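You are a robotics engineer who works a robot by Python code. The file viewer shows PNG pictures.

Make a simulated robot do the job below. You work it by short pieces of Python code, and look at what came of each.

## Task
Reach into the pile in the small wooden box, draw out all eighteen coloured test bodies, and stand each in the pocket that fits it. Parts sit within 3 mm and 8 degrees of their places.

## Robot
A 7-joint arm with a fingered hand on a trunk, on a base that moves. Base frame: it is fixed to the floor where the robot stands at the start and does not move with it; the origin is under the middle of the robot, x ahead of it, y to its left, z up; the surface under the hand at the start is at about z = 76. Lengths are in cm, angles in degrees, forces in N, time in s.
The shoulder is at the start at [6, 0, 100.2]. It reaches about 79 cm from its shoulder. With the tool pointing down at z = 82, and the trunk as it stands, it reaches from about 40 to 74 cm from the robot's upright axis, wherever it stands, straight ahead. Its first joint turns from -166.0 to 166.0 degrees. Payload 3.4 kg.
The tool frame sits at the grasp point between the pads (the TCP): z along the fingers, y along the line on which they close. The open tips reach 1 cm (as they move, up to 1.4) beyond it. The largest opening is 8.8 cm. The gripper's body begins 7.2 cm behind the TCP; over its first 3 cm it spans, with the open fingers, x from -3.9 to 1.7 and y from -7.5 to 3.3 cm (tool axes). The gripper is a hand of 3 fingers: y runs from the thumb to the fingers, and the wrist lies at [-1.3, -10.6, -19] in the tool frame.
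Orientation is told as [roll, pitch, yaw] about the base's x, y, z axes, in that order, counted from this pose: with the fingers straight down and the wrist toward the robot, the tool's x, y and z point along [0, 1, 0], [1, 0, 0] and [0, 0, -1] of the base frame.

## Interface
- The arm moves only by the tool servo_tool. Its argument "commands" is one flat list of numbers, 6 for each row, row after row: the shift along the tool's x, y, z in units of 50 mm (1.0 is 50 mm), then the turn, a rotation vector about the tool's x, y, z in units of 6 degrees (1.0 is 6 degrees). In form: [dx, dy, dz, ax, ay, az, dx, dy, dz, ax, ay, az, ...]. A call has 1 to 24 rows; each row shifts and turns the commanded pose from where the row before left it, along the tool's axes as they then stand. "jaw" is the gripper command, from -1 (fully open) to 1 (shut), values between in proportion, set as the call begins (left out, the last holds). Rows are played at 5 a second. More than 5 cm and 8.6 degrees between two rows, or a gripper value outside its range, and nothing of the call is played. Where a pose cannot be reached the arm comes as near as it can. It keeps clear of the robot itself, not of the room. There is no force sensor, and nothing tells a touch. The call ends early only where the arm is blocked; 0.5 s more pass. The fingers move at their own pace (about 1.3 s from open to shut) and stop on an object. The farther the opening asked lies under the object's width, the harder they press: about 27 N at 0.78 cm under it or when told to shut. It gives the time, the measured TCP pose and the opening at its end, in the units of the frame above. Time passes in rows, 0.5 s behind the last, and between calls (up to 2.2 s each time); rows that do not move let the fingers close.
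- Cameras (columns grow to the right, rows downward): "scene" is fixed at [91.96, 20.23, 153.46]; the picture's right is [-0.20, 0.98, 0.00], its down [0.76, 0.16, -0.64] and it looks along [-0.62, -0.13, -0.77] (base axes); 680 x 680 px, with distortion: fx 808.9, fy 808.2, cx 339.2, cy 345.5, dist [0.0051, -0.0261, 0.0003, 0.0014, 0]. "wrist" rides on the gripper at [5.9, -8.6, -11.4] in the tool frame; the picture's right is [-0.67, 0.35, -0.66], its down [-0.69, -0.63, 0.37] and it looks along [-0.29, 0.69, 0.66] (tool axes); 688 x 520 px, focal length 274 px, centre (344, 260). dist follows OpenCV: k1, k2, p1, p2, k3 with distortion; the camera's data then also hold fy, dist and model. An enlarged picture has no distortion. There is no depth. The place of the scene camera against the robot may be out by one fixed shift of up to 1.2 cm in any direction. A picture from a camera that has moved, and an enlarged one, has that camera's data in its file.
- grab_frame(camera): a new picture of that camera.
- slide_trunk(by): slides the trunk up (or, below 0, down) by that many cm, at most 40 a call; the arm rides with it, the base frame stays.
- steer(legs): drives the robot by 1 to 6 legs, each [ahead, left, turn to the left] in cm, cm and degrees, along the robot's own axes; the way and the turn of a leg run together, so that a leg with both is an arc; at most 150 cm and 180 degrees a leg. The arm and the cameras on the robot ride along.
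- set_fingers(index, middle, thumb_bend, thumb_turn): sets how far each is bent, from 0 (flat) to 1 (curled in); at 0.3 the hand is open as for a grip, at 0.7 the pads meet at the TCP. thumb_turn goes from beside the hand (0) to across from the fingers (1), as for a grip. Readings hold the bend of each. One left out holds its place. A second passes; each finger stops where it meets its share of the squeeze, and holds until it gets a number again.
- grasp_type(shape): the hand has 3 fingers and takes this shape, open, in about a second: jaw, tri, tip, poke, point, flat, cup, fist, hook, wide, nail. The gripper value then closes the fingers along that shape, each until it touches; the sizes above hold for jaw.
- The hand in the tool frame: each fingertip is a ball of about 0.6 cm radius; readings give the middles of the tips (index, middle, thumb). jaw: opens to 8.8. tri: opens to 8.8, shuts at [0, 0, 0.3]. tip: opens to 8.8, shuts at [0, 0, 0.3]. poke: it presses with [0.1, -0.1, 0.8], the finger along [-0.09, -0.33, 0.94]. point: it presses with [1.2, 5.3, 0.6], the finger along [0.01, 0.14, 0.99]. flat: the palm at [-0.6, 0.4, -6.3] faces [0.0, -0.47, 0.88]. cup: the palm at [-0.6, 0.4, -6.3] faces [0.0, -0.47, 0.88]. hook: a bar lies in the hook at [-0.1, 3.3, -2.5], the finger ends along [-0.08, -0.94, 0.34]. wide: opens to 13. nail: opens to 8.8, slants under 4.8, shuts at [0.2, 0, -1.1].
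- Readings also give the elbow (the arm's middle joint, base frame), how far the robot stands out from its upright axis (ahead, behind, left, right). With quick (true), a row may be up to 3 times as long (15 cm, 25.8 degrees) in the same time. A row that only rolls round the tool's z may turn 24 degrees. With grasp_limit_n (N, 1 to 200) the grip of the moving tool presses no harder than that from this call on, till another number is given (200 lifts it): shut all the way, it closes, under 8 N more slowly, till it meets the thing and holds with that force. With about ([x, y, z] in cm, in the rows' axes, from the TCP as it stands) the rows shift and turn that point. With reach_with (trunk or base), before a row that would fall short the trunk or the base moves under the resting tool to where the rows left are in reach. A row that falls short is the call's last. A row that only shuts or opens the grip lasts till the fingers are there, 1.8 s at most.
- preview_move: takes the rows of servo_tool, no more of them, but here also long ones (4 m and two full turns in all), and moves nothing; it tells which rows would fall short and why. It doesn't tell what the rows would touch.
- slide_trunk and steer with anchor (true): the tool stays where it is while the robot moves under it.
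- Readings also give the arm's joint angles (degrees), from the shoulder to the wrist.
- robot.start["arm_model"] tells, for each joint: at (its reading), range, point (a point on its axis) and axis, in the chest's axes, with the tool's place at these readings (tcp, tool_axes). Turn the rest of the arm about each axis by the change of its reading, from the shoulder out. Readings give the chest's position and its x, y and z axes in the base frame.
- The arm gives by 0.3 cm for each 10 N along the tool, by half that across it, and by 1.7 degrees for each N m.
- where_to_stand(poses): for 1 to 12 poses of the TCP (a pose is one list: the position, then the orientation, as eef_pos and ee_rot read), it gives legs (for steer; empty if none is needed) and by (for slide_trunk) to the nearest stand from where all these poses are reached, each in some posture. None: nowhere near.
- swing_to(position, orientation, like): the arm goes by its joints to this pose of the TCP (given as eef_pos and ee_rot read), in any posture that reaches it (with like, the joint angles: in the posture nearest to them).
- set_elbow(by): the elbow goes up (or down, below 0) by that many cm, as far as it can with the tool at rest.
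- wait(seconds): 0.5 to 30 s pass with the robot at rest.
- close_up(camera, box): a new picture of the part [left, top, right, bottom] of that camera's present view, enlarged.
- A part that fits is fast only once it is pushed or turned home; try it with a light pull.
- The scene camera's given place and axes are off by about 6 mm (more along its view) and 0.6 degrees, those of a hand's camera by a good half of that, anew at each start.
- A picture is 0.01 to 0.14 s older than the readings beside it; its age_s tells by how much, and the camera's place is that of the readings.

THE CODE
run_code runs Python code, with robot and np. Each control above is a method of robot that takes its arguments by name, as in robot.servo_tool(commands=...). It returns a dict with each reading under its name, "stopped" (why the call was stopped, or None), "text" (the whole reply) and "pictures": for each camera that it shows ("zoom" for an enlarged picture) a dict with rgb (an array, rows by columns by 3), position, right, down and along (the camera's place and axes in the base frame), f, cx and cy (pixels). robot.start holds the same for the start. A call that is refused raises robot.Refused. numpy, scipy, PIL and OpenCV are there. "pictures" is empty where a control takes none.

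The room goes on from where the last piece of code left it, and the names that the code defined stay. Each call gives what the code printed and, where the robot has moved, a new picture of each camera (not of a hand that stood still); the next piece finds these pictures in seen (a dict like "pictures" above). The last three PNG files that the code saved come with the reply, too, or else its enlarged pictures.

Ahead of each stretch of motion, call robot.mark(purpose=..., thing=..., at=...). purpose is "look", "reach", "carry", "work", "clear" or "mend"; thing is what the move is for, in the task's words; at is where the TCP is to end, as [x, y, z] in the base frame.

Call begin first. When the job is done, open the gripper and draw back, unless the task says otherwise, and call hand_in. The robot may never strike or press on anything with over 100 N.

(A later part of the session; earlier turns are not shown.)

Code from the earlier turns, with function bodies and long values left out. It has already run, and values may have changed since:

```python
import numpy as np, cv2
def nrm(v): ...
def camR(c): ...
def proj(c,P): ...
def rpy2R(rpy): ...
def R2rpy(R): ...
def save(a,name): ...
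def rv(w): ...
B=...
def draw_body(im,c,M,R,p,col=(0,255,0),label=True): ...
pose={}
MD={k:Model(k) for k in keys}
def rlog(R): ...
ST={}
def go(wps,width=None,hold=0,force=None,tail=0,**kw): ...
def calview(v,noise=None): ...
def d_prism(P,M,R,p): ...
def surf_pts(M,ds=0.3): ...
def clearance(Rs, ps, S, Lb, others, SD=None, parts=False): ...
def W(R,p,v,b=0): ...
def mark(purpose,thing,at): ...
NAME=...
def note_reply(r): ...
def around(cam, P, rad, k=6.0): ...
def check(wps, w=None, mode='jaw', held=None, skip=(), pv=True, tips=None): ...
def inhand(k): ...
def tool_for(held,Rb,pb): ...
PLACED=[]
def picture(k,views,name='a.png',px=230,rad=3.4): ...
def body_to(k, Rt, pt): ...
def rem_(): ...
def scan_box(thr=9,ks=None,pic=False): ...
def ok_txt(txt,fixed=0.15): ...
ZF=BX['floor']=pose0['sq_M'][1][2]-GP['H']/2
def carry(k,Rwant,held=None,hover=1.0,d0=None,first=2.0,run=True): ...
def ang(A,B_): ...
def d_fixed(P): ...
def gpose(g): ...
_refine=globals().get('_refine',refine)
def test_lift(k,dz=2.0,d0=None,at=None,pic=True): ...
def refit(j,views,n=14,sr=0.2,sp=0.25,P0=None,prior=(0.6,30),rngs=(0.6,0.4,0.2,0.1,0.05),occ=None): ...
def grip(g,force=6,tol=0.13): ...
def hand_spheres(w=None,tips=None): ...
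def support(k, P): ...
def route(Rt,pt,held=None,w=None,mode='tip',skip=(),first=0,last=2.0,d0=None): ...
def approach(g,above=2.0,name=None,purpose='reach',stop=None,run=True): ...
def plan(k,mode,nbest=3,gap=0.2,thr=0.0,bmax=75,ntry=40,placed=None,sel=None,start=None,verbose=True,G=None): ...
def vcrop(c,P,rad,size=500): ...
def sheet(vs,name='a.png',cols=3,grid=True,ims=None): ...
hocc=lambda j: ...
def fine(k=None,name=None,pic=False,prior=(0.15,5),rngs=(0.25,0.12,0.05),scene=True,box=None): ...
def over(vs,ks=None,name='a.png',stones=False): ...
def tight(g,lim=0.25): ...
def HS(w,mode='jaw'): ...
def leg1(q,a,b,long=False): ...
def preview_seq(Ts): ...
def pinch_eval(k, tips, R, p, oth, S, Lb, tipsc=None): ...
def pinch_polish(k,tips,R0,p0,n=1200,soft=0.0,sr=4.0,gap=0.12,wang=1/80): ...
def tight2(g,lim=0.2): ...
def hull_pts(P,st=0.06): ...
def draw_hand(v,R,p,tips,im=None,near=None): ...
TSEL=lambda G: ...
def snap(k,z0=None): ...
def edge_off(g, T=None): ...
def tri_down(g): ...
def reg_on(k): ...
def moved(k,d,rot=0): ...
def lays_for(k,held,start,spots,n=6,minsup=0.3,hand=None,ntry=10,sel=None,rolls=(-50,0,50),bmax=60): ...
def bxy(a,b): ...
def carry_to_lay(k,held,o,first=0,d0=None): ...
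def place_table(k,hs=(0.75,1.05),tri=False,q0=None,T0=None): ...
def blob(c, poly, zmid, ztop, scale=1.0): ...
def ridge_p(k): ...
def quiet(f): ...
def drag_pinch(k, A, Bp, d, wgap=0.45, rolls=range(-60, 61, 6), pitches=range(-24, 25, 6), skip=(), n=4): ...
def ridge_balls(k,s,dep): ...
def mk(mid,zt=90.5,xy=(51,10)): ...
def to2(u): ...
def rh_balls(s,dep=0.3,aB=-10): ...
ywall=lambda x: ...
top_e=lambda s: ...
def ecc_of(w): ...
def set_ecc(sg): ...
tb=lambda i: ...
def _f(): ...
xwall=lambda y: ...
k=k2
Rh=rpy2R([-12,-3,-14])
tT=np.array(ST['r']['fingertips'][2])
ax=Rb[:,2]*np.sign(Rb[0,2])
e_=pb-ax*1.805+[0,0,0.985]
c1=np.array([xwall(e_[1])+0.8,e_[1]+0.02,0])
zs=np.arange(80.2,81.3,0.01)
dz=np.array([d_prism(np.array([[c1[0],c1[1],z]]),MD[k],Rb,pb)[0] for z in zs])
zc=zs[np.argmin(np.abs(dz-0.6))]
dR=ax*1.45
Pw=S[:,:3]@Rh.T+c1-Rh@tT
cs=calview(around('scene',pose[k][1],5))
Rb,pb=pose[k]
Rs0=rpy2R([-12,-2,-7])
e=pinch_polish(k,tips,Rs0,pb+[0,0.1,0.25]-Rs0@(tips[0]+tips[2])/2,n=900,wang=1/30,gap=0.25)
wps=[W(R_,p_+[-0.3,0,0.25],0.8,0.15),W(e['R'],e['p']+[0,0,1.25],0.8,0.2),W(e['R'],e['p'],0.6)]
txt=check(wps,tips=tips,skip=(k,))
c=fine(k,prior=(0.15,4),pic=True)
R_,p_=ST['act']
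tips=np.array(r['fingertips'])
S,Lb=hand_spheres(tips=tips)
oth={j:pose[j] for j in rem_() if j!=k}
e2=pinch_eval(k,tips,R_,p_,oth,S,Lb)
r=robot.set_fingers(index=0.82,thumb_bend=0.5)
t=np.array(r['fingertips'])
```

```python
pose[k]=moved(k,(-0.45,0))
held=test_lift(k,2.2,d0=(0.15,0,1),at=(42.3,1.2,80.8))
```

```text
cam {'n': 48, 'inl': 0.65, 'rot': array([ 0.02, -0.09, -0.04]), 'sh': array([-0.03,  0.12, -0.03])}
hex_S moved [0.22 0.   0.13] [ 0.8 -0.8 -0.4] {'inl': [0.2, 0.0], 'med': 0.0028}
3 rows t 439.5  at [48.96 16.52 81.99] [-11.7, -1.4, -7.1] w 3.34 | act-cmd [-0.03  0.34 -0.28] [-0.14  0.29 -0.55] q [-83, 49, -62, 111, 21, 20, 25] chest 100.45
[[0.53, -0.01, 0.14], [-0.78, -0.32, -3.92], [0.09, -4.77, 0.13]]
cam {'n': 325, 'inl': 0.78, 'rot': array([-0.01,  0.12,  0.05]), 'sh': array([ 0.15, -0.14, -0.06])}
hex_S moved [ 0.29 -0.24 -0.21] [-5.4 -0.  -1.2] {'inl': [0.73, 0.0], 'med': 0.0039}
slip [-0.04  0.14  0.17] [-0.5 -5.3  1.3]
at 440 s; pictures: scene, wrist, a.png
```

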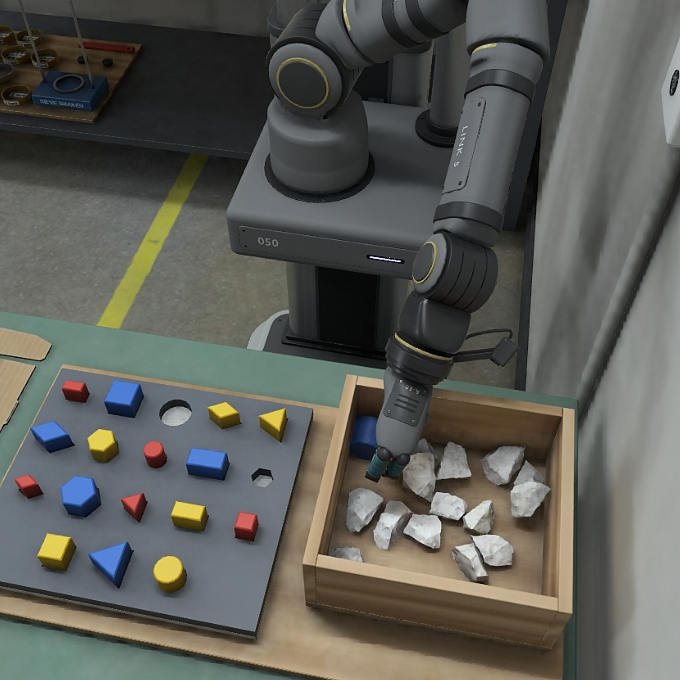

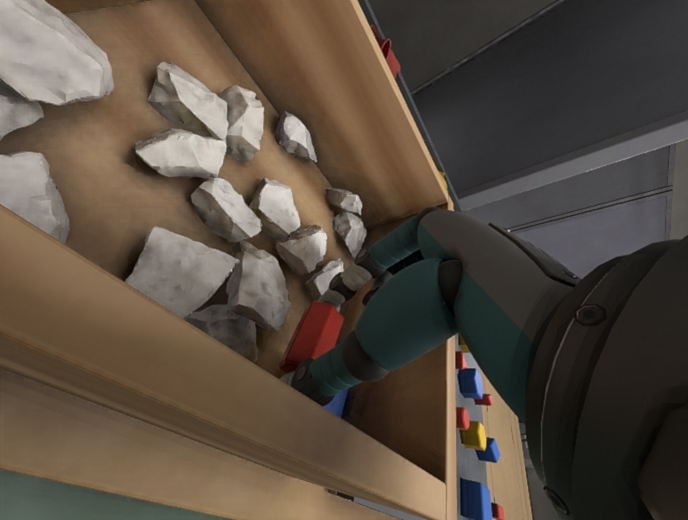

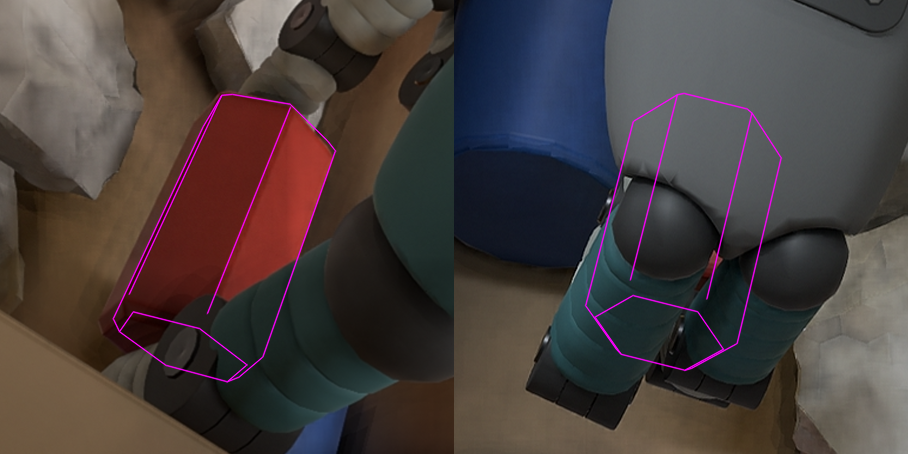

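```python
R_,p_=ST['act']; c=ST['wview']
refit(k,[c],sr=0.15,sp=0.25,n=30,occ=hocc(k)); picture(k,[c]); held=inhand(k)
print([(((tb(i)-pose[k][1])).round(2)) for i in (0,2)], pose[k][0][:,2].round(2), np.degrees(np.arccos((MD[k].N@pose[k][0].T)[:,2].max())).round(1))
tipsO=np.array(ST['r']['fingertips']); tipsO[0,1]+=0.8; tipsO[2,1]-=0.25
sp=[(tuple(bxy(a,b)[:2]),B['yaw']+90) for a in (-12.2,) for b in (0,1,2.5,8.5,9)]
L=lays_for(k,held,(ST['q'],ST['act']),sp,hand=hand_spheres(tips=tipsO),minsup=0.2)
```

```text
hex_S [47.23 16.47 81.3 ] moved [ 0.02 -0.02 -0.02] 1 {'inl': [0.74], 'med': 0.0039} lowest 1.97
[array([1.94, 0.39, 0.38]), array([-2.84,  0.55,  0.37])] [ 1.   -0.03  0.02] 3.8
[42.3  1.2] lay [ -8.   0. -94.] sup 0.5 total 0.29 hex_S tip cost -0.21 cl 0.43 al 0 cv 0 mg 0.90/0.42 beta 40 h 1.05 w 1.97 lift 0.1 pick [ -50   30 -179] place [40  0  1]
      [-70.  69. -76. 107.  32.  66.  76.] [-28.  59. -60. 103.  67. 100.  91.] [-27.  49. -48. 115. 114.  68. -79.]
[42.3  0.7] lay [ -8.   0. -94.] sup 0.5 total 0.47 hex_S tip cost -0.02 cl 0.34 al 0 cv 0 mg 1.25/0.56 beta 45 h 1.40 w 1.97 lift 0.1 pick [ -45   30 -179] place [45  0  1]
      [-70.  68. -76. 107.  32.  65.  76.] [-31.  58. -63. 105.  67.  97.  94.] [-25.  52. -48. 113. 116.  73. -77.]
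[42.4 -5.3] lay [ -8.   0. -94.] sup 0.5 total 0.62 hex_S tip cost 0.10 cl 0.43 al 0 cv 0 mg 0.90/0.42 beta 40 h 1.05 w 1.97 lift 0.1 pick [ -50   30 -179] place [40  0  1]
      [-62.  66. -75. 109.  31.  58.  69.] [-15.  61. -58.  95.  62. 102.  87.] [-24.  46. -44. 115. 112.  65. -80.]
[42.4 -6.8] lay [ -8.   0. -94.] sup 0.5 total 0.74 hex_S tip cost 0.21 cl 0.43 al 0 cv 0 mg 0.60/0.42 beta 40 h 0.75 w 1.97 lift 0.1 pick [ -50   30 -179] place [40  0  1]
      [-60.  66. -75. 110.  31.  57.  68.] [-12.  62. -58.  92.  60. 103.  86.] [-23.  45. -44. 115. 111.  64. -80.]
[42.4 -7.8] lay [ -8.   0. -94.] sup 0.5 total 0.79 hex_S tip cost 0.26 cl 0.43 al 0 cv 0 mg 0.90/0.42 beta 40 h 1.05 w 1.97 lift 0.1 pick [ -50   30 -179] place [40  0  1]
      [-58.  66. -75. 110.  30.  56.  67.] [-11.  62. -58.  91.  60. 103.  86.] [-23.  45. -43. 115. 111.  64. -80.]
[42.4 -5.3] lay [-8.  0. 86.] sup 0.5 total 1.01 hex_S tip cost -0.14 cl 0.38 al 1 cv 0 mg 0.90/0.56 beta -40 h 1.05 w 1.97 lift 0.1 pick [ 50 -30   1] place [-40   0  61]
      [ -23.   39.  -52.  115.   72.   74. -157.] [  13.   56.  -31.  121.  112.  103. -122.] [ -64.   55.  -67.  130.  138.   56. -169.]
at 440 s; pictures: a.png
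```

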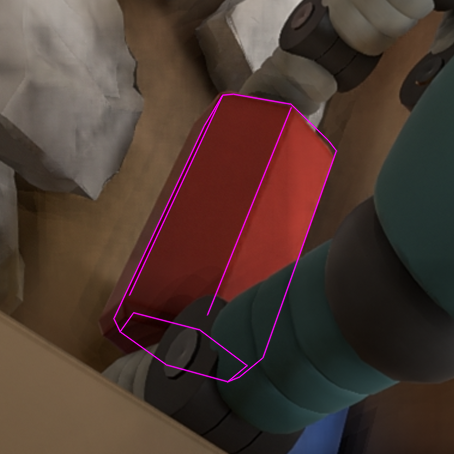

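```python
Rb,pb=pose[k]; ax=Rb[:,2]*np.sign(Rb[0,2]); cz=calview(around('wrist',pb,3.0)); Q=camR(c)@camR(calview(ST['wpic'])).T if False else None
v0=vcrop(c,pb,3.0,640); ims=[v0['rgb'].copy()]; best=[]
occ=hocc(k)
for rot in (-30,-20,-10,0,10,20):
    for dr in (0,-0.4,-0.8):
        ray=nrm(pb-c['position']); Pq=(rv(ax*np.radians(rot))@Rb,pb+ray*dr-ax*0.1+np.array([0,0.05,-0.1]))
        R,p,info=_refine(MD[k],*Pq,[c],occ=occ,prior=(0.5,20),rngs=(0.3,0.2,0.1,0.05)); best.append((info['inl'][0],info['med'],R,p,rot,dr))
best.sort(key=lambda b:-b[0])
for b in best[:8]: print(b[0],b[1],b[3].round(2),b[4],b[5],'along idx %.2f th %.2f'%((tb(0)-b[3])@ax,(tb(2)-b[3])@ax),np.degrees(rlog(b[2]@Rb.T)).round(0))
im=v0['rgb'].copy(); draw_body(im,v0,MD[k],best[0][2],best[0][3]); save(np.hstack([np.clip(ims[0]*1.8,0,255).astype(np.uint8),im]),'a.png')
```

```text
0.73 0.0038 [47.21 16.49 81.32] -10 -0.4 along idx 1.95 th -2.83 [-0.  1. -0.]
0.73 0.0042 [47.21 16.48 81.32] 0 -0.4 along idx 1.95 th -2.83 [-0.  0. -0.]
0.72 0.0041 [47.19 16.51 81.34] -10 -0.8 along idx 1.97 th -2.81 [-0.  1. -0.]
0.71 0.0038 [47.22 16.47 81.31] -10 0 along idx 1.94 th -2.84 [ 0.  0. -0.]
0.71 0.0042 [47.18 16.51 81.35] 0 -0.8 along idx 1.98 th -2.80 [-0.  0. -0.]
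0.7 0.0039 [47.23 16.47 81.3 ] 0 0 along idx 1.93 th -2.85 [-0. -1.  0.]
0.7 0.0041 [47.2  16.5  81.34] 10 -0.8 along idx 1.96 th -2.82 [ 0.  1. -1.]
0.7 0.0042 [47.2  16.5  81.34] 20 -0.8 along idx 1.96 th -2.81 [ 0.  2. -1.]
at 440 s; pictures: a.png
```

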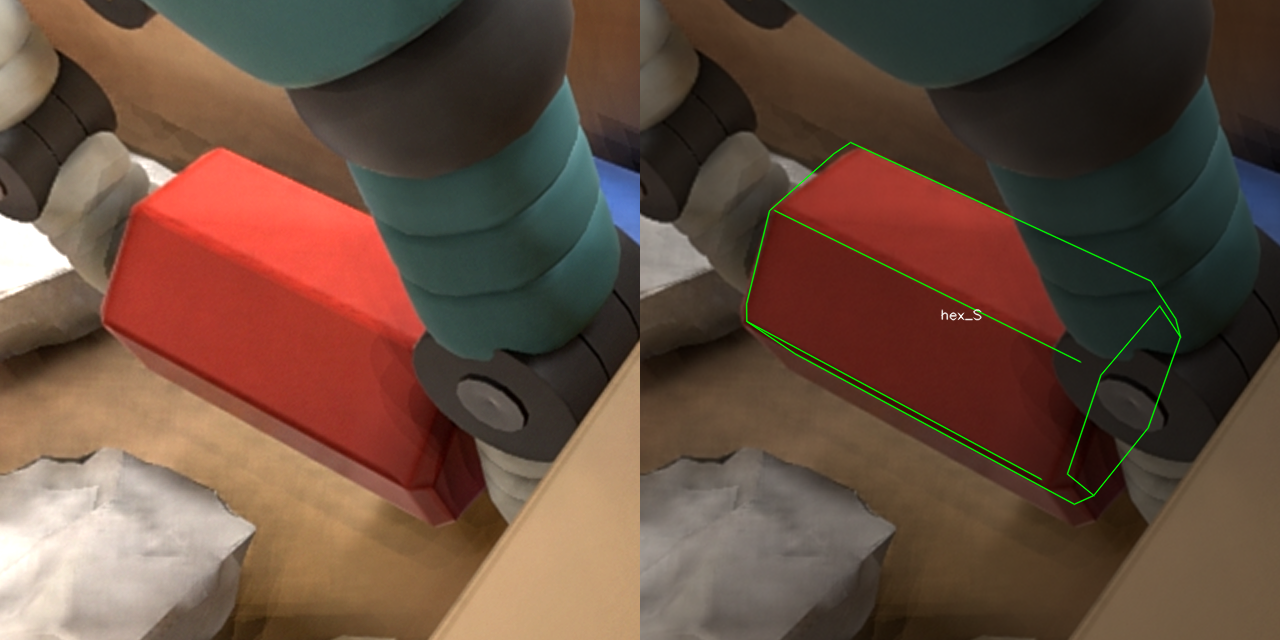

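```python
from scipy.optimize import least_squares
Pv=np.c_[MD[k].P,np.zeros(6)]; Wv=Pv@Rb.T; angs=np.degrees(np.arctan2(Wv[:,2],Wv[:,1])); sgn=np.sign(Rb[:,2]@ax); print(angs.round())
iv=lambda a:int(np.argmin(np.abs((angs-a+180)%360-180)))
obs=[(120,1,(219,148)),(60,1,(134,211)),(0,1,(103,322)),(-60,1,(121,366)),(0,-1,(432,489)),(-60,-1,(445,526))]
Pm=np.array([Pv[iv(a)]*0.96+[0,0,s*sgn*1.76] for a,s,u in obs]); U=np.array([u for a,s,u in obs],float)
def res_(x):
    R=rv(x[:3])@Rb; p=pb+x[3:]; return np.r_[(proj(v0,Pm@R.T+p)-U).ravel(),((tb(0)-p)@(R[:,2]*sgn)-2.25)*20]
o_=least_squares(res_,np.zeros(6)); Rn,pn=rv(o_.x[:3])@Rb,pb+o_.x[3:]; print(np.degrees(o_.x[:3]).round(1),o_.x[3:].round(2),o_.fun.round(1))
R,p,info=_refine(MD[k],Rn,pn,[c],occ=occ,prior=(0.15,4),rngs=(0.08,0.05)); print(info,(p-pn).round(2),ang(R,Rn).round(1)); pose[k]=(R,p)
print([(((tb(i)-pose[k][1])).round(2)) for i in (0,2)], pose[k][0][:,2].round(2), np.degrees(np.arccos((MD[k].N@pose[k][0].T)[:,2].max())).round(1))
im=v0['rgb'].copy(); draw_body(im,v0,MD[k],*pose[k]); save(im,'a.png'); held=inhand(k)
L=lays_for(k,held,(ST['q'],ST['act']),sp,hand=hand_spheres(tips=tipsO),minsup=0.2,n=3)
```

```text
[-124.  -64.   -4.   56.  116.  176.]
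[10.  -2.8  3.5] [-0.19  0.22  0.05] [-11.2   6.9   5.1  -3.9  -4.6  -4.7   8.5  -2.8   2.1   1.8   0.2   2.7  -2. ]
{'inl': [0.54], 'med': 0.0022} [ 0.   -0.01  0.1 ] 3.2
[array([2.12, 0.18, 0.24]), array([-2.65,  0.34,  0.23])] [ 1.   -0.    0.06] 5.2
[42.3  1.2] lay [-16.   2. -96.] sup 0.5 total 0.39 hex_S tip cost -0.14 cl 0.43 al 0 cv 0 mg 0.90/0.42 beta 40 h 1.05 w 1.97 lift 0.1 pick [ -50   30 -179] place [40  0  1]
      [-64.  69. -74. 100.  31.  73.  73.] [-28.  60. -61. 103.  67. 101.  91.] [-29.  50. -51. 115. 115.  69. -78.]
[42.3  0.7] lay [-16.   2. -96.] sup 0.5 total 0.51 hex_S tip cost -0.02 cl 0.34 al 0 cv 0 mg 1.25/0.56 beta 45 h 1.40 w 1.97 lift 0.1 pick [ -45   30 -179] place [45  0  1]
      [-64.  69. -74. 101.  31.  73.  73.] [-32.  60. -64. 105.  68.  98.  94.] [-27.  54. -50. 113. 117.  75. -77.]
[42.4 -5.3] lay [-16.   2. -96.] sup 0.5 total 0.72 hex_S tip cost 0.16 cl 0.43 al 0 cv 0 mg 0.60/0.42 beta 40 h 0.75 w 1.97 lift 0.1 pick [ -50   30 -179] place [40  0  1]
      [-56.  68. -73. 103.  30.  67.  67.] [-15.  62. -59.  94.  62. 103.  87.] [-26.  47. -47. 115. 112.  66. -79.]
at 440 s; pictures: a.png
```

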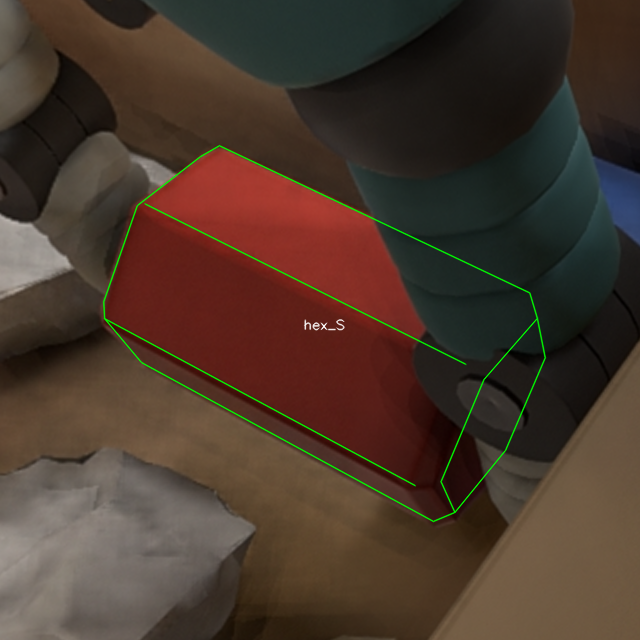

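```python
placed={j:pose[j] for j in PLACED}
for o in L[:5]:
    P,T=o[1],o[2]; Pk=surf_pts(MD[k],0.5)@P[0].T+P[1]; g2=o[3]
    print(np.round(o[4],1),R2rpy(T[0]).round(),clearance(T[0][None],T[1][None],*hand_spheres(tips=tipsO),placed,None,parts=True)[0].round(2),'body %.2f'%min(d_prism(Pk,MD[j],*placed[j]).min() for j in placed),clearance(g2['R'][None],g2['p'][None],*HS(g2['wo'],'tip'),placed,None,parts=True)[0].round(2))
o=L[0]; g2=o[3]; preview_seq([o[2],(g2['R'],g2['p']),(g2['Rp'],g2['pp'])])
```

```text
[42.3  1.2] [-16.   2. -96.] [0.32 0.4  9.  ] body 1.12 [0.43 0.49 9.  ]
[42.3  0.7] [-16.   2. -96.] [0.32 0.64 9.  ] body 1.08 [0.34 0.39 9.  ]
[42.4 -5.3] [-16.   2. -96.] [0.32 0.68 9.  ] body 1.43 [0.43 1.98 9.  ]
[42.4 -6.8] [-16.   2. -96.] [0.32 0.39 9.  ] body 2.24 [0.43 1.94 9.  ]
[42.4 -7.8] [-16.   2. -96.] [0.32 0.17 9.  ] body 2.48 [0.43 1.3  9.  ]
12 chain: every row is in reach
at 440 s; pictures: scene, wrist
```

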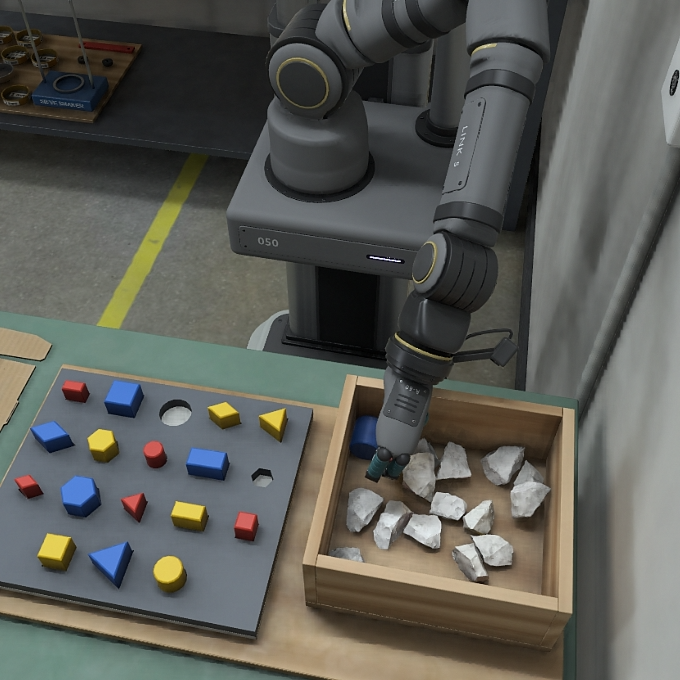

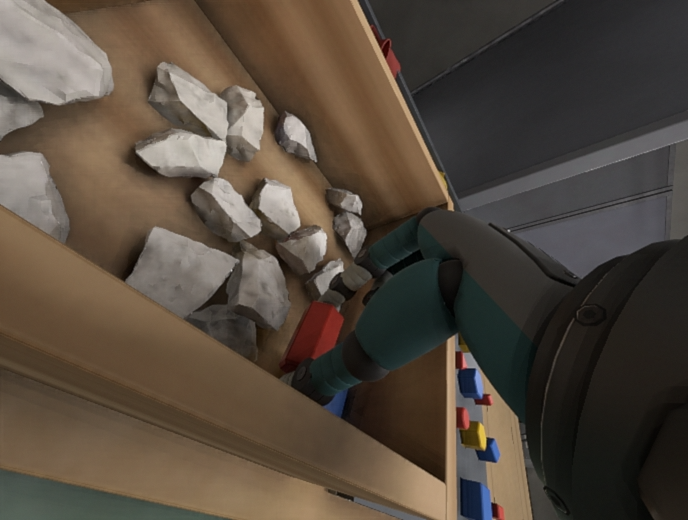

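```python
o=L[2]; g2=o[3]; assert preview_seq([o[2],(g2['R'],g2['p']),(g2['Rp'],g2['pp'])])
P=carry_to_lay(k,held,o,first=1.0)
Rt_,pt_=tool_for(inhand(k),*P)
print(clearance(Rt_[None],pt_[None],*hand_spheres(tips=tipsO),placed,None,parts=True)[0].round(2), support(k,P))
```

```text
12 chain: every row is in reach
path height 89.5 room 0.85
rows 15 hand: fixed 0.84@0% bodies 0.99@98% stones 1.55@0% | body (after 4 cm): [0.95 1.43 3.6 ] | ik 0.00 arm 4.1 q [-57, 67, -74, 104, 29, 67, 66] | every row is in reach
15 rows t 443.1  at [42.05 -7.25 81.72] [-15.8, 1.8, -96.0] w 3.32 | act-cmd [0.02 0.31 0.05] [ 0.01  0.19 -0.3 ] q [-57, 67, -74, 103, 30, 67, 66] chest 100.5
[[0.53, -0.01, 0.14], [-0.78, -0.32, -3.92], [0.09, -4.77, 0.13]]
cam {'n': 469, 'inl': 0.83, 'rot': array([-0.08, -0.01,  0.16]), 'sh': array([-0.  , -0.12, -0.06])} body {'inl': [0.6, 0.23], 'med': 0.0069}
off [0.04 0.07 1.14] [ 3.7 -0.8 -4.2]
[0.46 0.84 9.  ] 0.48894040024610064
at 443 s; pictures: scene, wrist, a.png
```

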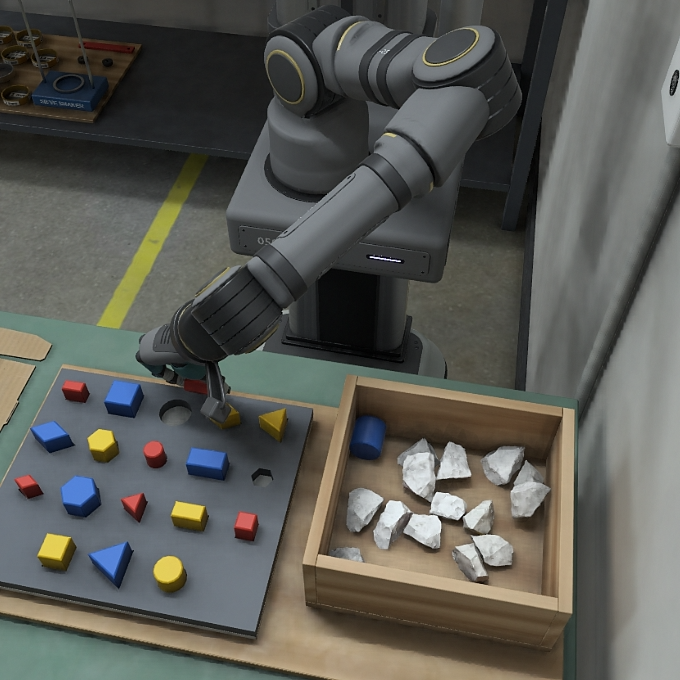

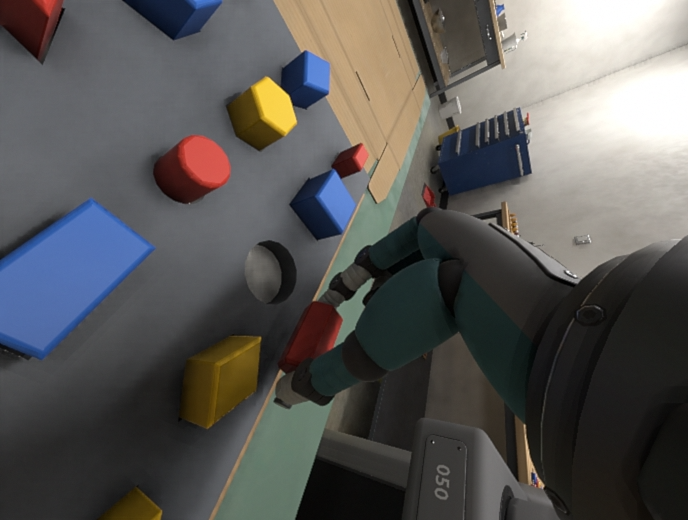

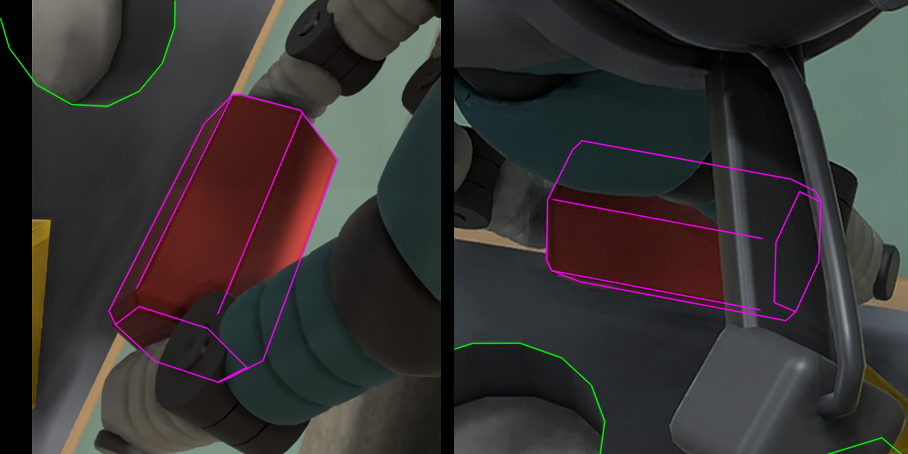

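```python
vv=ST['views']; vs=[vcrop(v,pose[k][1],2.7,700) for v in vv]
ims=[np.clip(v['rgb']*1.7,0,255).astype(np.uint8) for v in vs]; sheet(vs,'a.png',2,ims=ims)
ims2=[i.copy() for i in ims]
for im,v in zip(ims2,vs): draw_body(im,v,MD[k],*pose[k])
sheet(vs,'b.png',2,ims=ims2); print(inhand(k)[2].round(2),held[2].round(2),ang(inhand(k)[1],held[1]))
```

```text
[ 0.28 -2.07  0.32] [ 0.14 -2.1   0.42] 5.71707602483439
at 443 s; pictures: a.png, b.png
```

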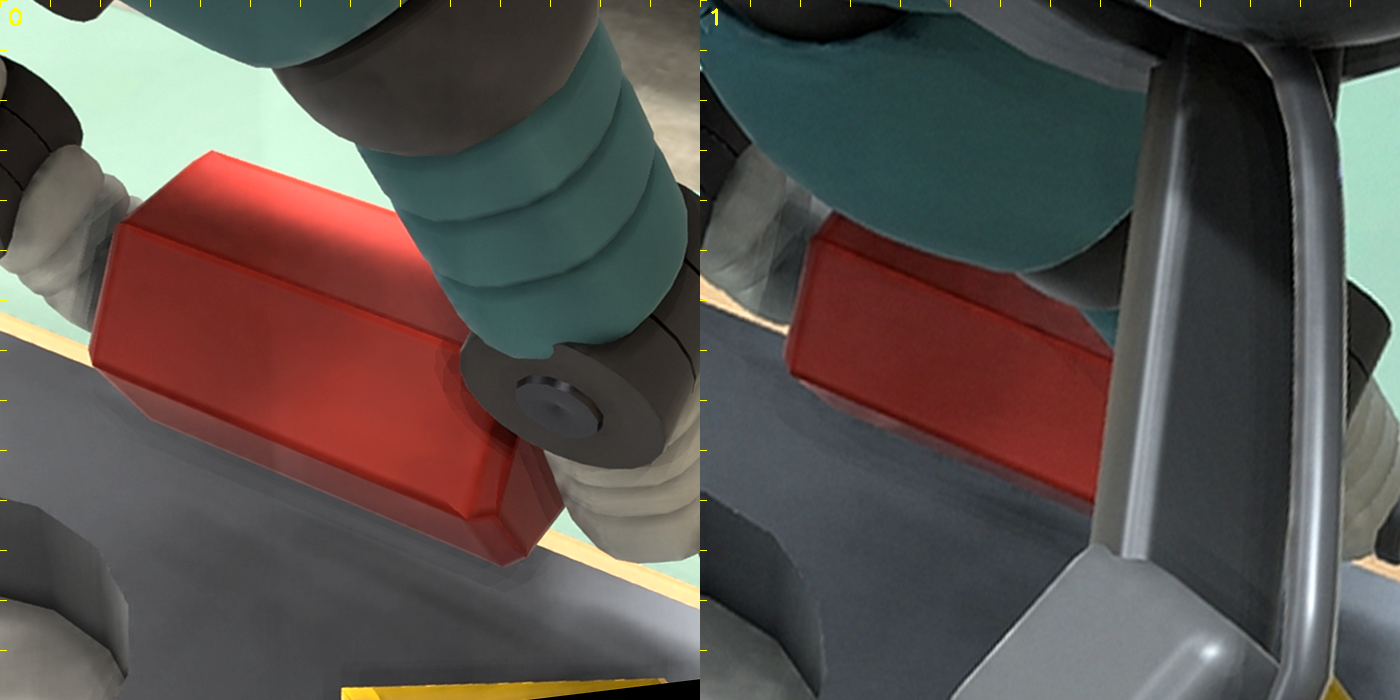

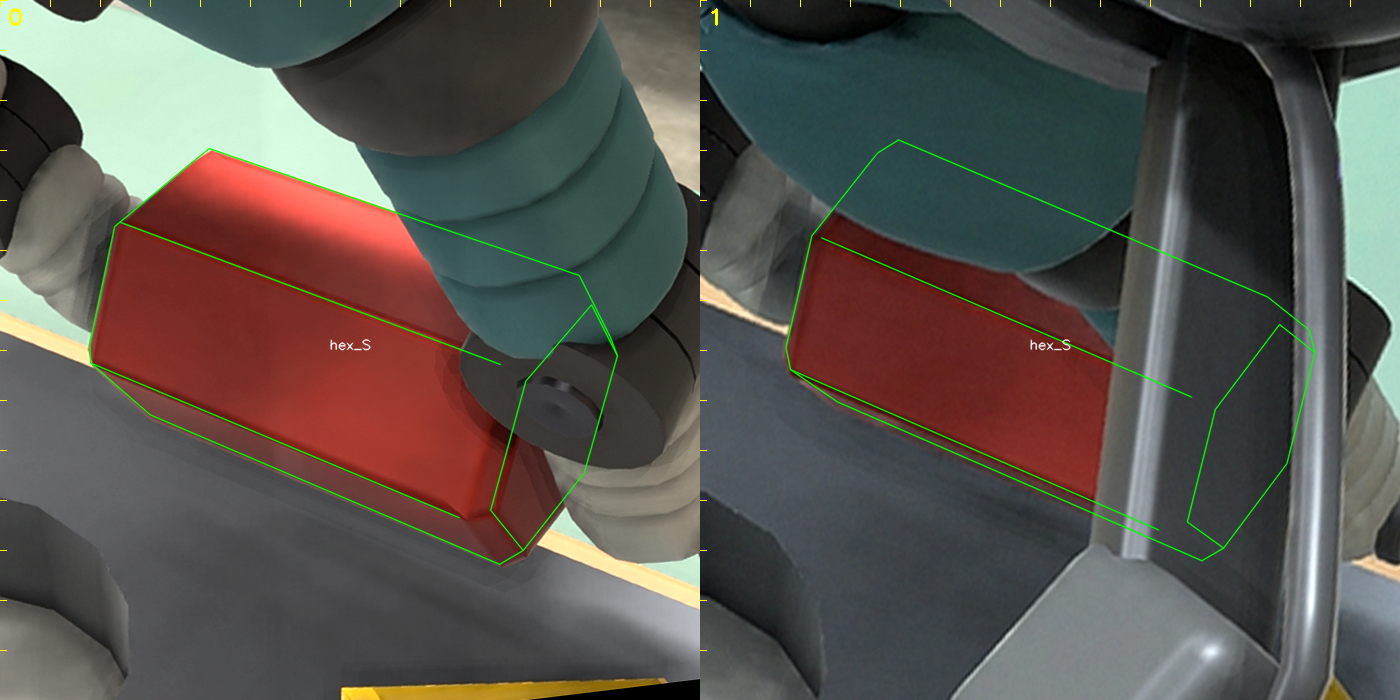

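```python
P=(P[0],P[1]+[0.1,0,0])
go([(*body_to(k,P[0],P[1]+[0,0,0.35]),1.0,0.2),(*body_to(k,P[0],P[1]+[0,0,-0.02]),0.5)]); pose[k]=P
R_,p_=ST['act']; mark('clear',NAME[k],p_+[0,0,2.0])
r=robot.set_fingers(index=0.63,thumb_bend=0.3); note_reply(r); print(r['fingertips'],r['bend'])
t=np.array(r['fingertips']); print('between',np.linalg.norm(t[0]-t[2])-1.2); assert np.linalg.norm(t[0]-t[2])-1.2>4.0
go([W(R_,p_+[0,0,2.0],2.0)])
c=fine(k,prior=(0.3,8),pic=True); snap(k); print((pose[k][1]-P[1]).round(2),support(k,pose[k]))
G=plan(k,'tip',nbest=5,gap=0.22,thr=0.12,bmax=60,sel=lambda G:(G['al']<13)&(G['ml']>0.25)&(G['mg']>0.4))
```

```text
3 rows t 444.2  at [42.26 -7.41 80.46] [-16.4, -2.1, -91.9] w 3.31 | act-cmd [ 0.02  0.21 -0.19] [-0.2   0.08 -0.56] q [-59, 70, -73, 104, 28, 64, 66] chest 100.5
[[0.49, 1.39, 0.23], [-0.78, -0.32, -3.92], [0.0, -4.95, 0.09]] [0.63, 0.93, 0.33, 0.98]
between 5.160448097422067
2 rows t 446.5  at [42.27 -7.32 82.4 ] [-16.4, -2.1, -91.9] w 4.92 | act-cmd [ 0.01  0.33 -0.23] [-0.31  0.04 -0.41] q [-60, 68, -76, 104, 27, 66, 66] chest 100.5
cam {'n': 363, 'inl': 0.84, 'rot': array([-0.06,  0.01,  0.04]), 'sh': array([-0.02, -0.07, -0.04])}
hex_S moved [ 0.03  0.08 -0.04] [ 0.6 -1.6 -0.1] {'inl': [0.66, 0.57], 'med': 0.0072}
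snap [0.   0.   0.04] 1.7
[0.03 0.08 0.  ] 0.515005978510878
hex_S tip cost 0.32 cl 0.31 al 0 cv 0 mg 0.60/0.42 beta 45 h 0.75 w 1.97 lift 0.1 pick [ -45   30 -179] place [45  0  1]
      [-19.  62. -62.  97.  63. 100.  90.] [-24.  51. -47. 113. 114.  72. -77.]
hex_S tip cost 0.56 cl 0.22 al 0 cv 0 mg 0.60/0.56 beta 45 h 0.75 w 1.97 lift 0.1 pick [ -45   30 -179] place [45  0 61]
      [-19.  62. -62.  97.  64. 100.  90.] [  1.  73. -27.  50.  71. 101. -76.]
hex_S tip cost 0.64 cl 0.31 al 0 cv 0 mg 0.60/0.42 beta 45 h 0.75 w 1.97 lift 0.5 pick [ -45   30 -179] place [ 45   0 -59]
      [-19.  62. -62.  97.  63. 100.  90.] [-85.  82. -73. 134. 150.  34.  -9.]
hex_S tip cost 0.92 cl 0.30 al 0 cv 0 mg 0.90/0.42 beta -35 h 1.05 w 1.97 lift 0.1 pick [  55   30 -179] place [-35   0 -59]
      [ -34.   46.  -21.   98.  -21.   69. -121.] [-51.  76. -62.  64.  14.  79.  55.]
hex_S tip cost 1.06 cl 0.30 al 0 cv 0 mg 0.90/0.42 beta -35 h 1.05 w 1.97 lift 0.1 pick [  55   30 -179] place [-35   0 121]
      [ -34.   46.  -21.   98.  -21.   69. -121.] [  38.   47.   31.   96.   33.   55. -169.]
at 447 s; pictures: scene, wrist, a.png
```

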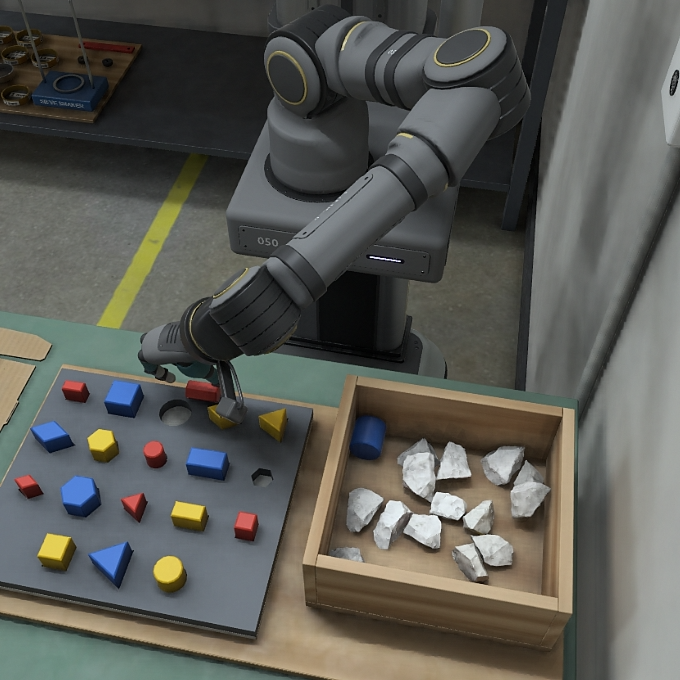

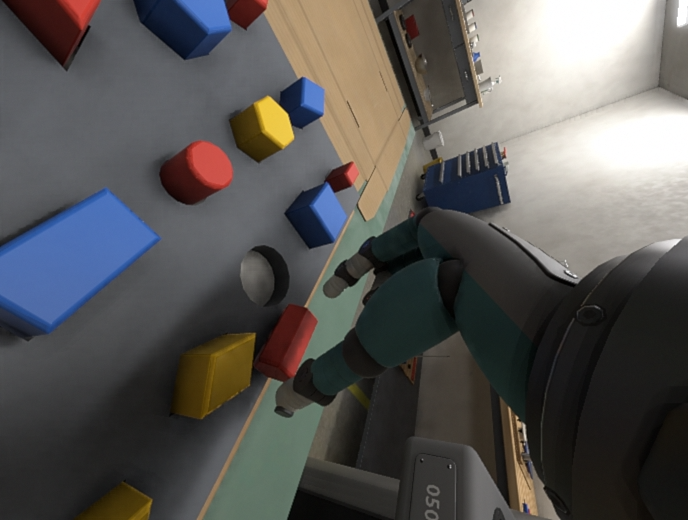

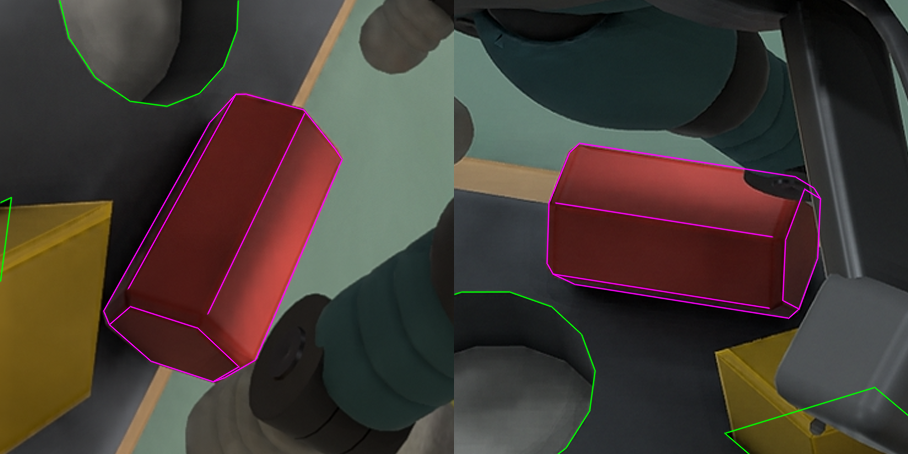

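```python
cbox=scan_box()
g=G[0]; tight(g,0.4); print(g['d1'].round(2),g['wo'],g['h'],g['mg'],g['ml']); assert preview_seq([(g['R'],g['p']),(g['Rp'],g['pp'])])
Rg,pg=gpose(g); wps=route(Rg,pg+g['d1']*2.0,w=g['wo'],mode='tip'); check(wps,pv=False)
approach(g,above=2.0); print(ST['r']['fingertips'],ST['r']['shape']); c=fine(k,prior=(0.15,4),pic=True); snap(k); tight(g,0.3)
```

```text
moved: []
   0 [0.  1.8 0.3 0.6] [40.93 -6.22 79.46] st 18.49 fix 0.31 rh_M 4.43
[-0.5  -0.01  0.87] 2.4000000000000004 0.7549661352989632 0.6049661352989633 0.4197733359775125
9 chain: every row is in reach
low path 0.5 room 1.18
rows 13 hand: fixed 1.59@98% bodies 0.57@98% stones 9.00@0% | ik 0.01 arm 3.9 q [-19, 57, -62, 100, 59, 100, 89]
low path 0.5 room 1.18
rows 13 hand: fixed 2.09@98% bodies 0.16@0% stones 9.00@0% | ik 0.01 arm 3.9 q [-19, 57, -62, 100, 59, 100, 89] | every row is in reach
13 rows t 449.7  at [41.5  -6.34 82.44] [-45.3, 30.1, -179.5] w 2.62 | act-cmd [ 0.11  0.33 -0.12] [-0.05 -0.05 -0.37] q [-20, 57, -62, 100, 60, 99, 90] chest 100.46
[[0.06, 1.79, 0.2], [-0.82, -0.24, -3.88], [0.02, -1.89, 0.16]] tip
cam {'n': 340, 'inl': 0.93, 'rot': array([-0.02,  0.09,  0.06]), 'sh': array([-0.1 , -0.11, -0.03])}
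hex_S moved [0.06 0.02 0.02] [-0.3 -0.8  0.9] {'inl': [0.59, 0.59], 'med': 0.0055}
snap [ 0.    0.   -0.02] 0.9
   0 [0.  1.8 0.3 0.6] [41.   -6.23 79.46] st 18.49 fix 0.24 rh_M 4.37
at 450 s; pictures: scene, wrist, a.png
```

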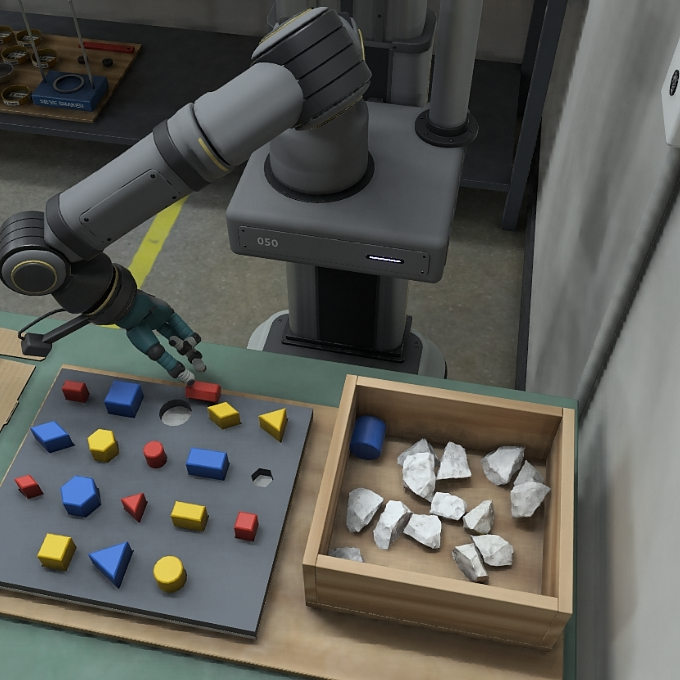

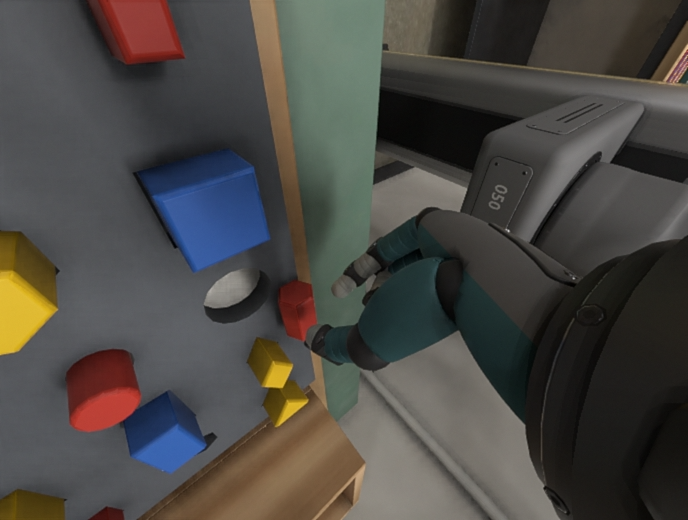

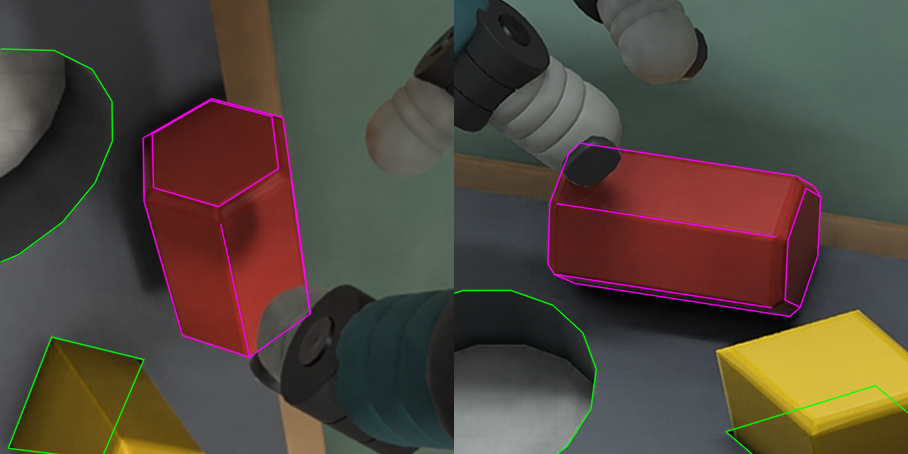

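```python
Rb,pb=pose[k]; ay=Rb[:,2]*np.sign(Rb[1,2]); g=dict(g,ot=g['ot']+Rb.T@(g['d1']*0.1+ay*0.15))
r=grip(g,force=6,tol=0.16)
held=test_lift(k,1.3)
```

```text
room [0.31 1.94 9.  ]
3 rows t 450.8  at [42.44 -6.16 80.78] [-45.3, 30.0, -178.6] w 2.62 | act-cmd [ 0.05  0.3  -0.02] [ 0.19  0.01 -0.18] q [-18, 60, -60, 97, 61, 98, 90] chest 100.46
cam {'n': 323, 'inl': 0.92, 'rot': array([0.07, 0.08, 0.  ]), 'sh': array([-0.16, -0.08, -0.13])}
hex_S moved [-0.   -0.01  0.02] [-0.2 -1.   0.2] {'inl': [0.38, 0.49], 'med': 0.0056}
reached (tool axes) [-0.04  0.1  -0.03]
1 rows t 452.2  at [42.45 -6.15 80.78] [-45.2, 30.0, -178.6] w 1.96 | act-cmd [ 0.06  0.31 -0.02] [ 0.16 -0.04 -0.21] q [-18, 59, -60, 97, 61, 98, 90] chest 100.46
planned 1.97 [[0.09, 1.43, 0.3], [-0.71, -0.24, -4.51], [-0.02, -1.38, 0.23]]
cam {'n': 325, 'inl': 0.93, 'rot': array([ 0.06,  0.06, -0.01]), 'sh': array([-0.14, -0.08, -0.16])}
hex_S moved [-0.12 -0.01 -0.01] [-0.4 -0.6 -1.3] {'inl': [0.18, 0.48], 'med': 0.0045}
2 rows t 453.2  at [42.62 -6.29 81.93] [-45.2, 30.0, -178.6] w 1.96 | act-cmd [ 0.22  0.18 -0.16] [ 0.23 -0.06 -0.36] q [-19, 58, -61, 97, 60, 99, 91] chest 100.46
[[0.09, 1.43, 0.3], [-0.68, -0.04, -4.85], [-0.02, -1.38, 0.23]]
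cam {'n': 353, 'inl': 0.93, 'rot': array([-0.06,  0.11,  0.12]), 'sh': array([-0.2 ,  0.07, -0.  ])}
hex_S moved [-0.19  0.07 -0.02] [-0.5  0.4 -0.8] {'inl': [0.31, 0.57], 'med': 0.006}
slip [ 0.01 -0.    0.01] [0.2 0.8 0.6]
at 453 s; pictures: scene, wrist, a.png
```

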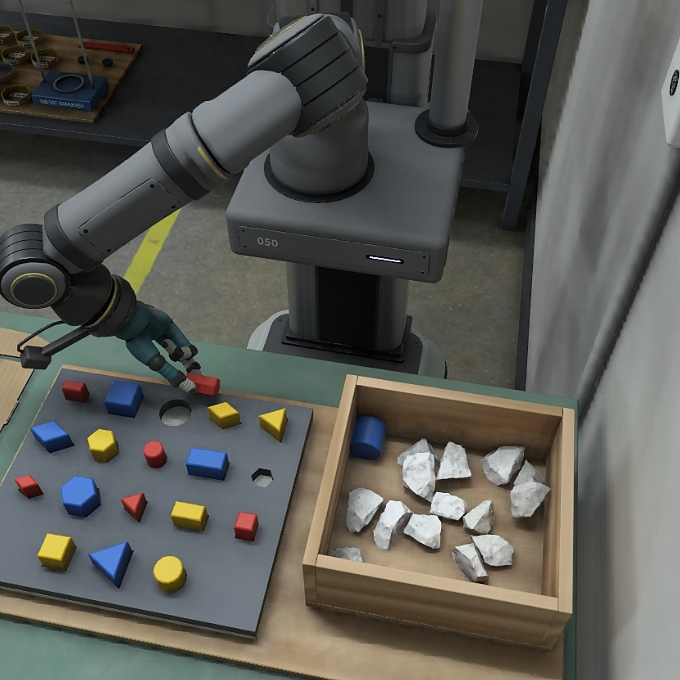

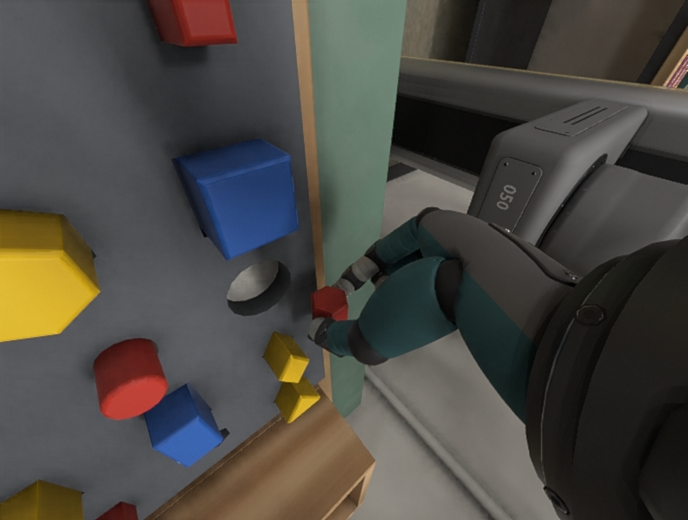

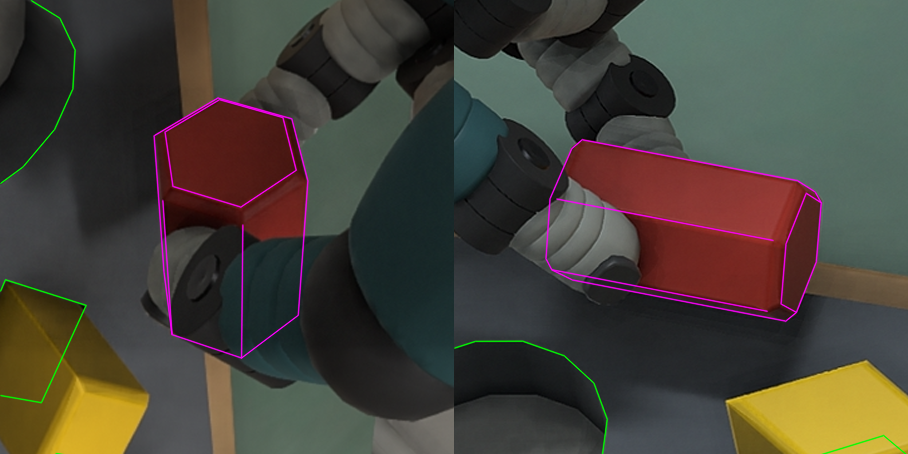

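```python
held=carry(k,g['Rp'],held,first=1.5)
```

```text
low path 1.5 room 0.64
rows 23 hand: fixed 1.14@0% bodies 0.79@34% stones 8.68@99% | body (after 4 cm): [1.2  0.64 7.46] | ik 0.02 arm 3.9 q [-24, 43, -46, 116, 110, 67, -78] | every row is in reach
23 rows t 458.5  at [51.37  3.54 83.15] [42.5, -1.2, -0.2] w 1.96 | act-cmd [ 0.05  0.2  -0.16] [-0.27 -0.01 -0.02] q [-20, 40, -41, 117, 109, 63, -80] chest 100.5
[[0.09, 1.43, 0.3], [-0.68, -0.04, -4.85], [-0.02, -1.38, 0.23]]
cam {'n': 149, 'inl': 0.8, 'rot': array([ 0.05,  0.09, -0.45]), 'sh': array([-0.01, -0.01, -0.05])} body {'inl': [0.34, 0.67], 'med': 0.0015}
off seat [array([-0.01, -0.07,  2.36]), array([-1.09,  0.28, -0.56])]
at 459 s; pictures: scene, wrist, a.png
```

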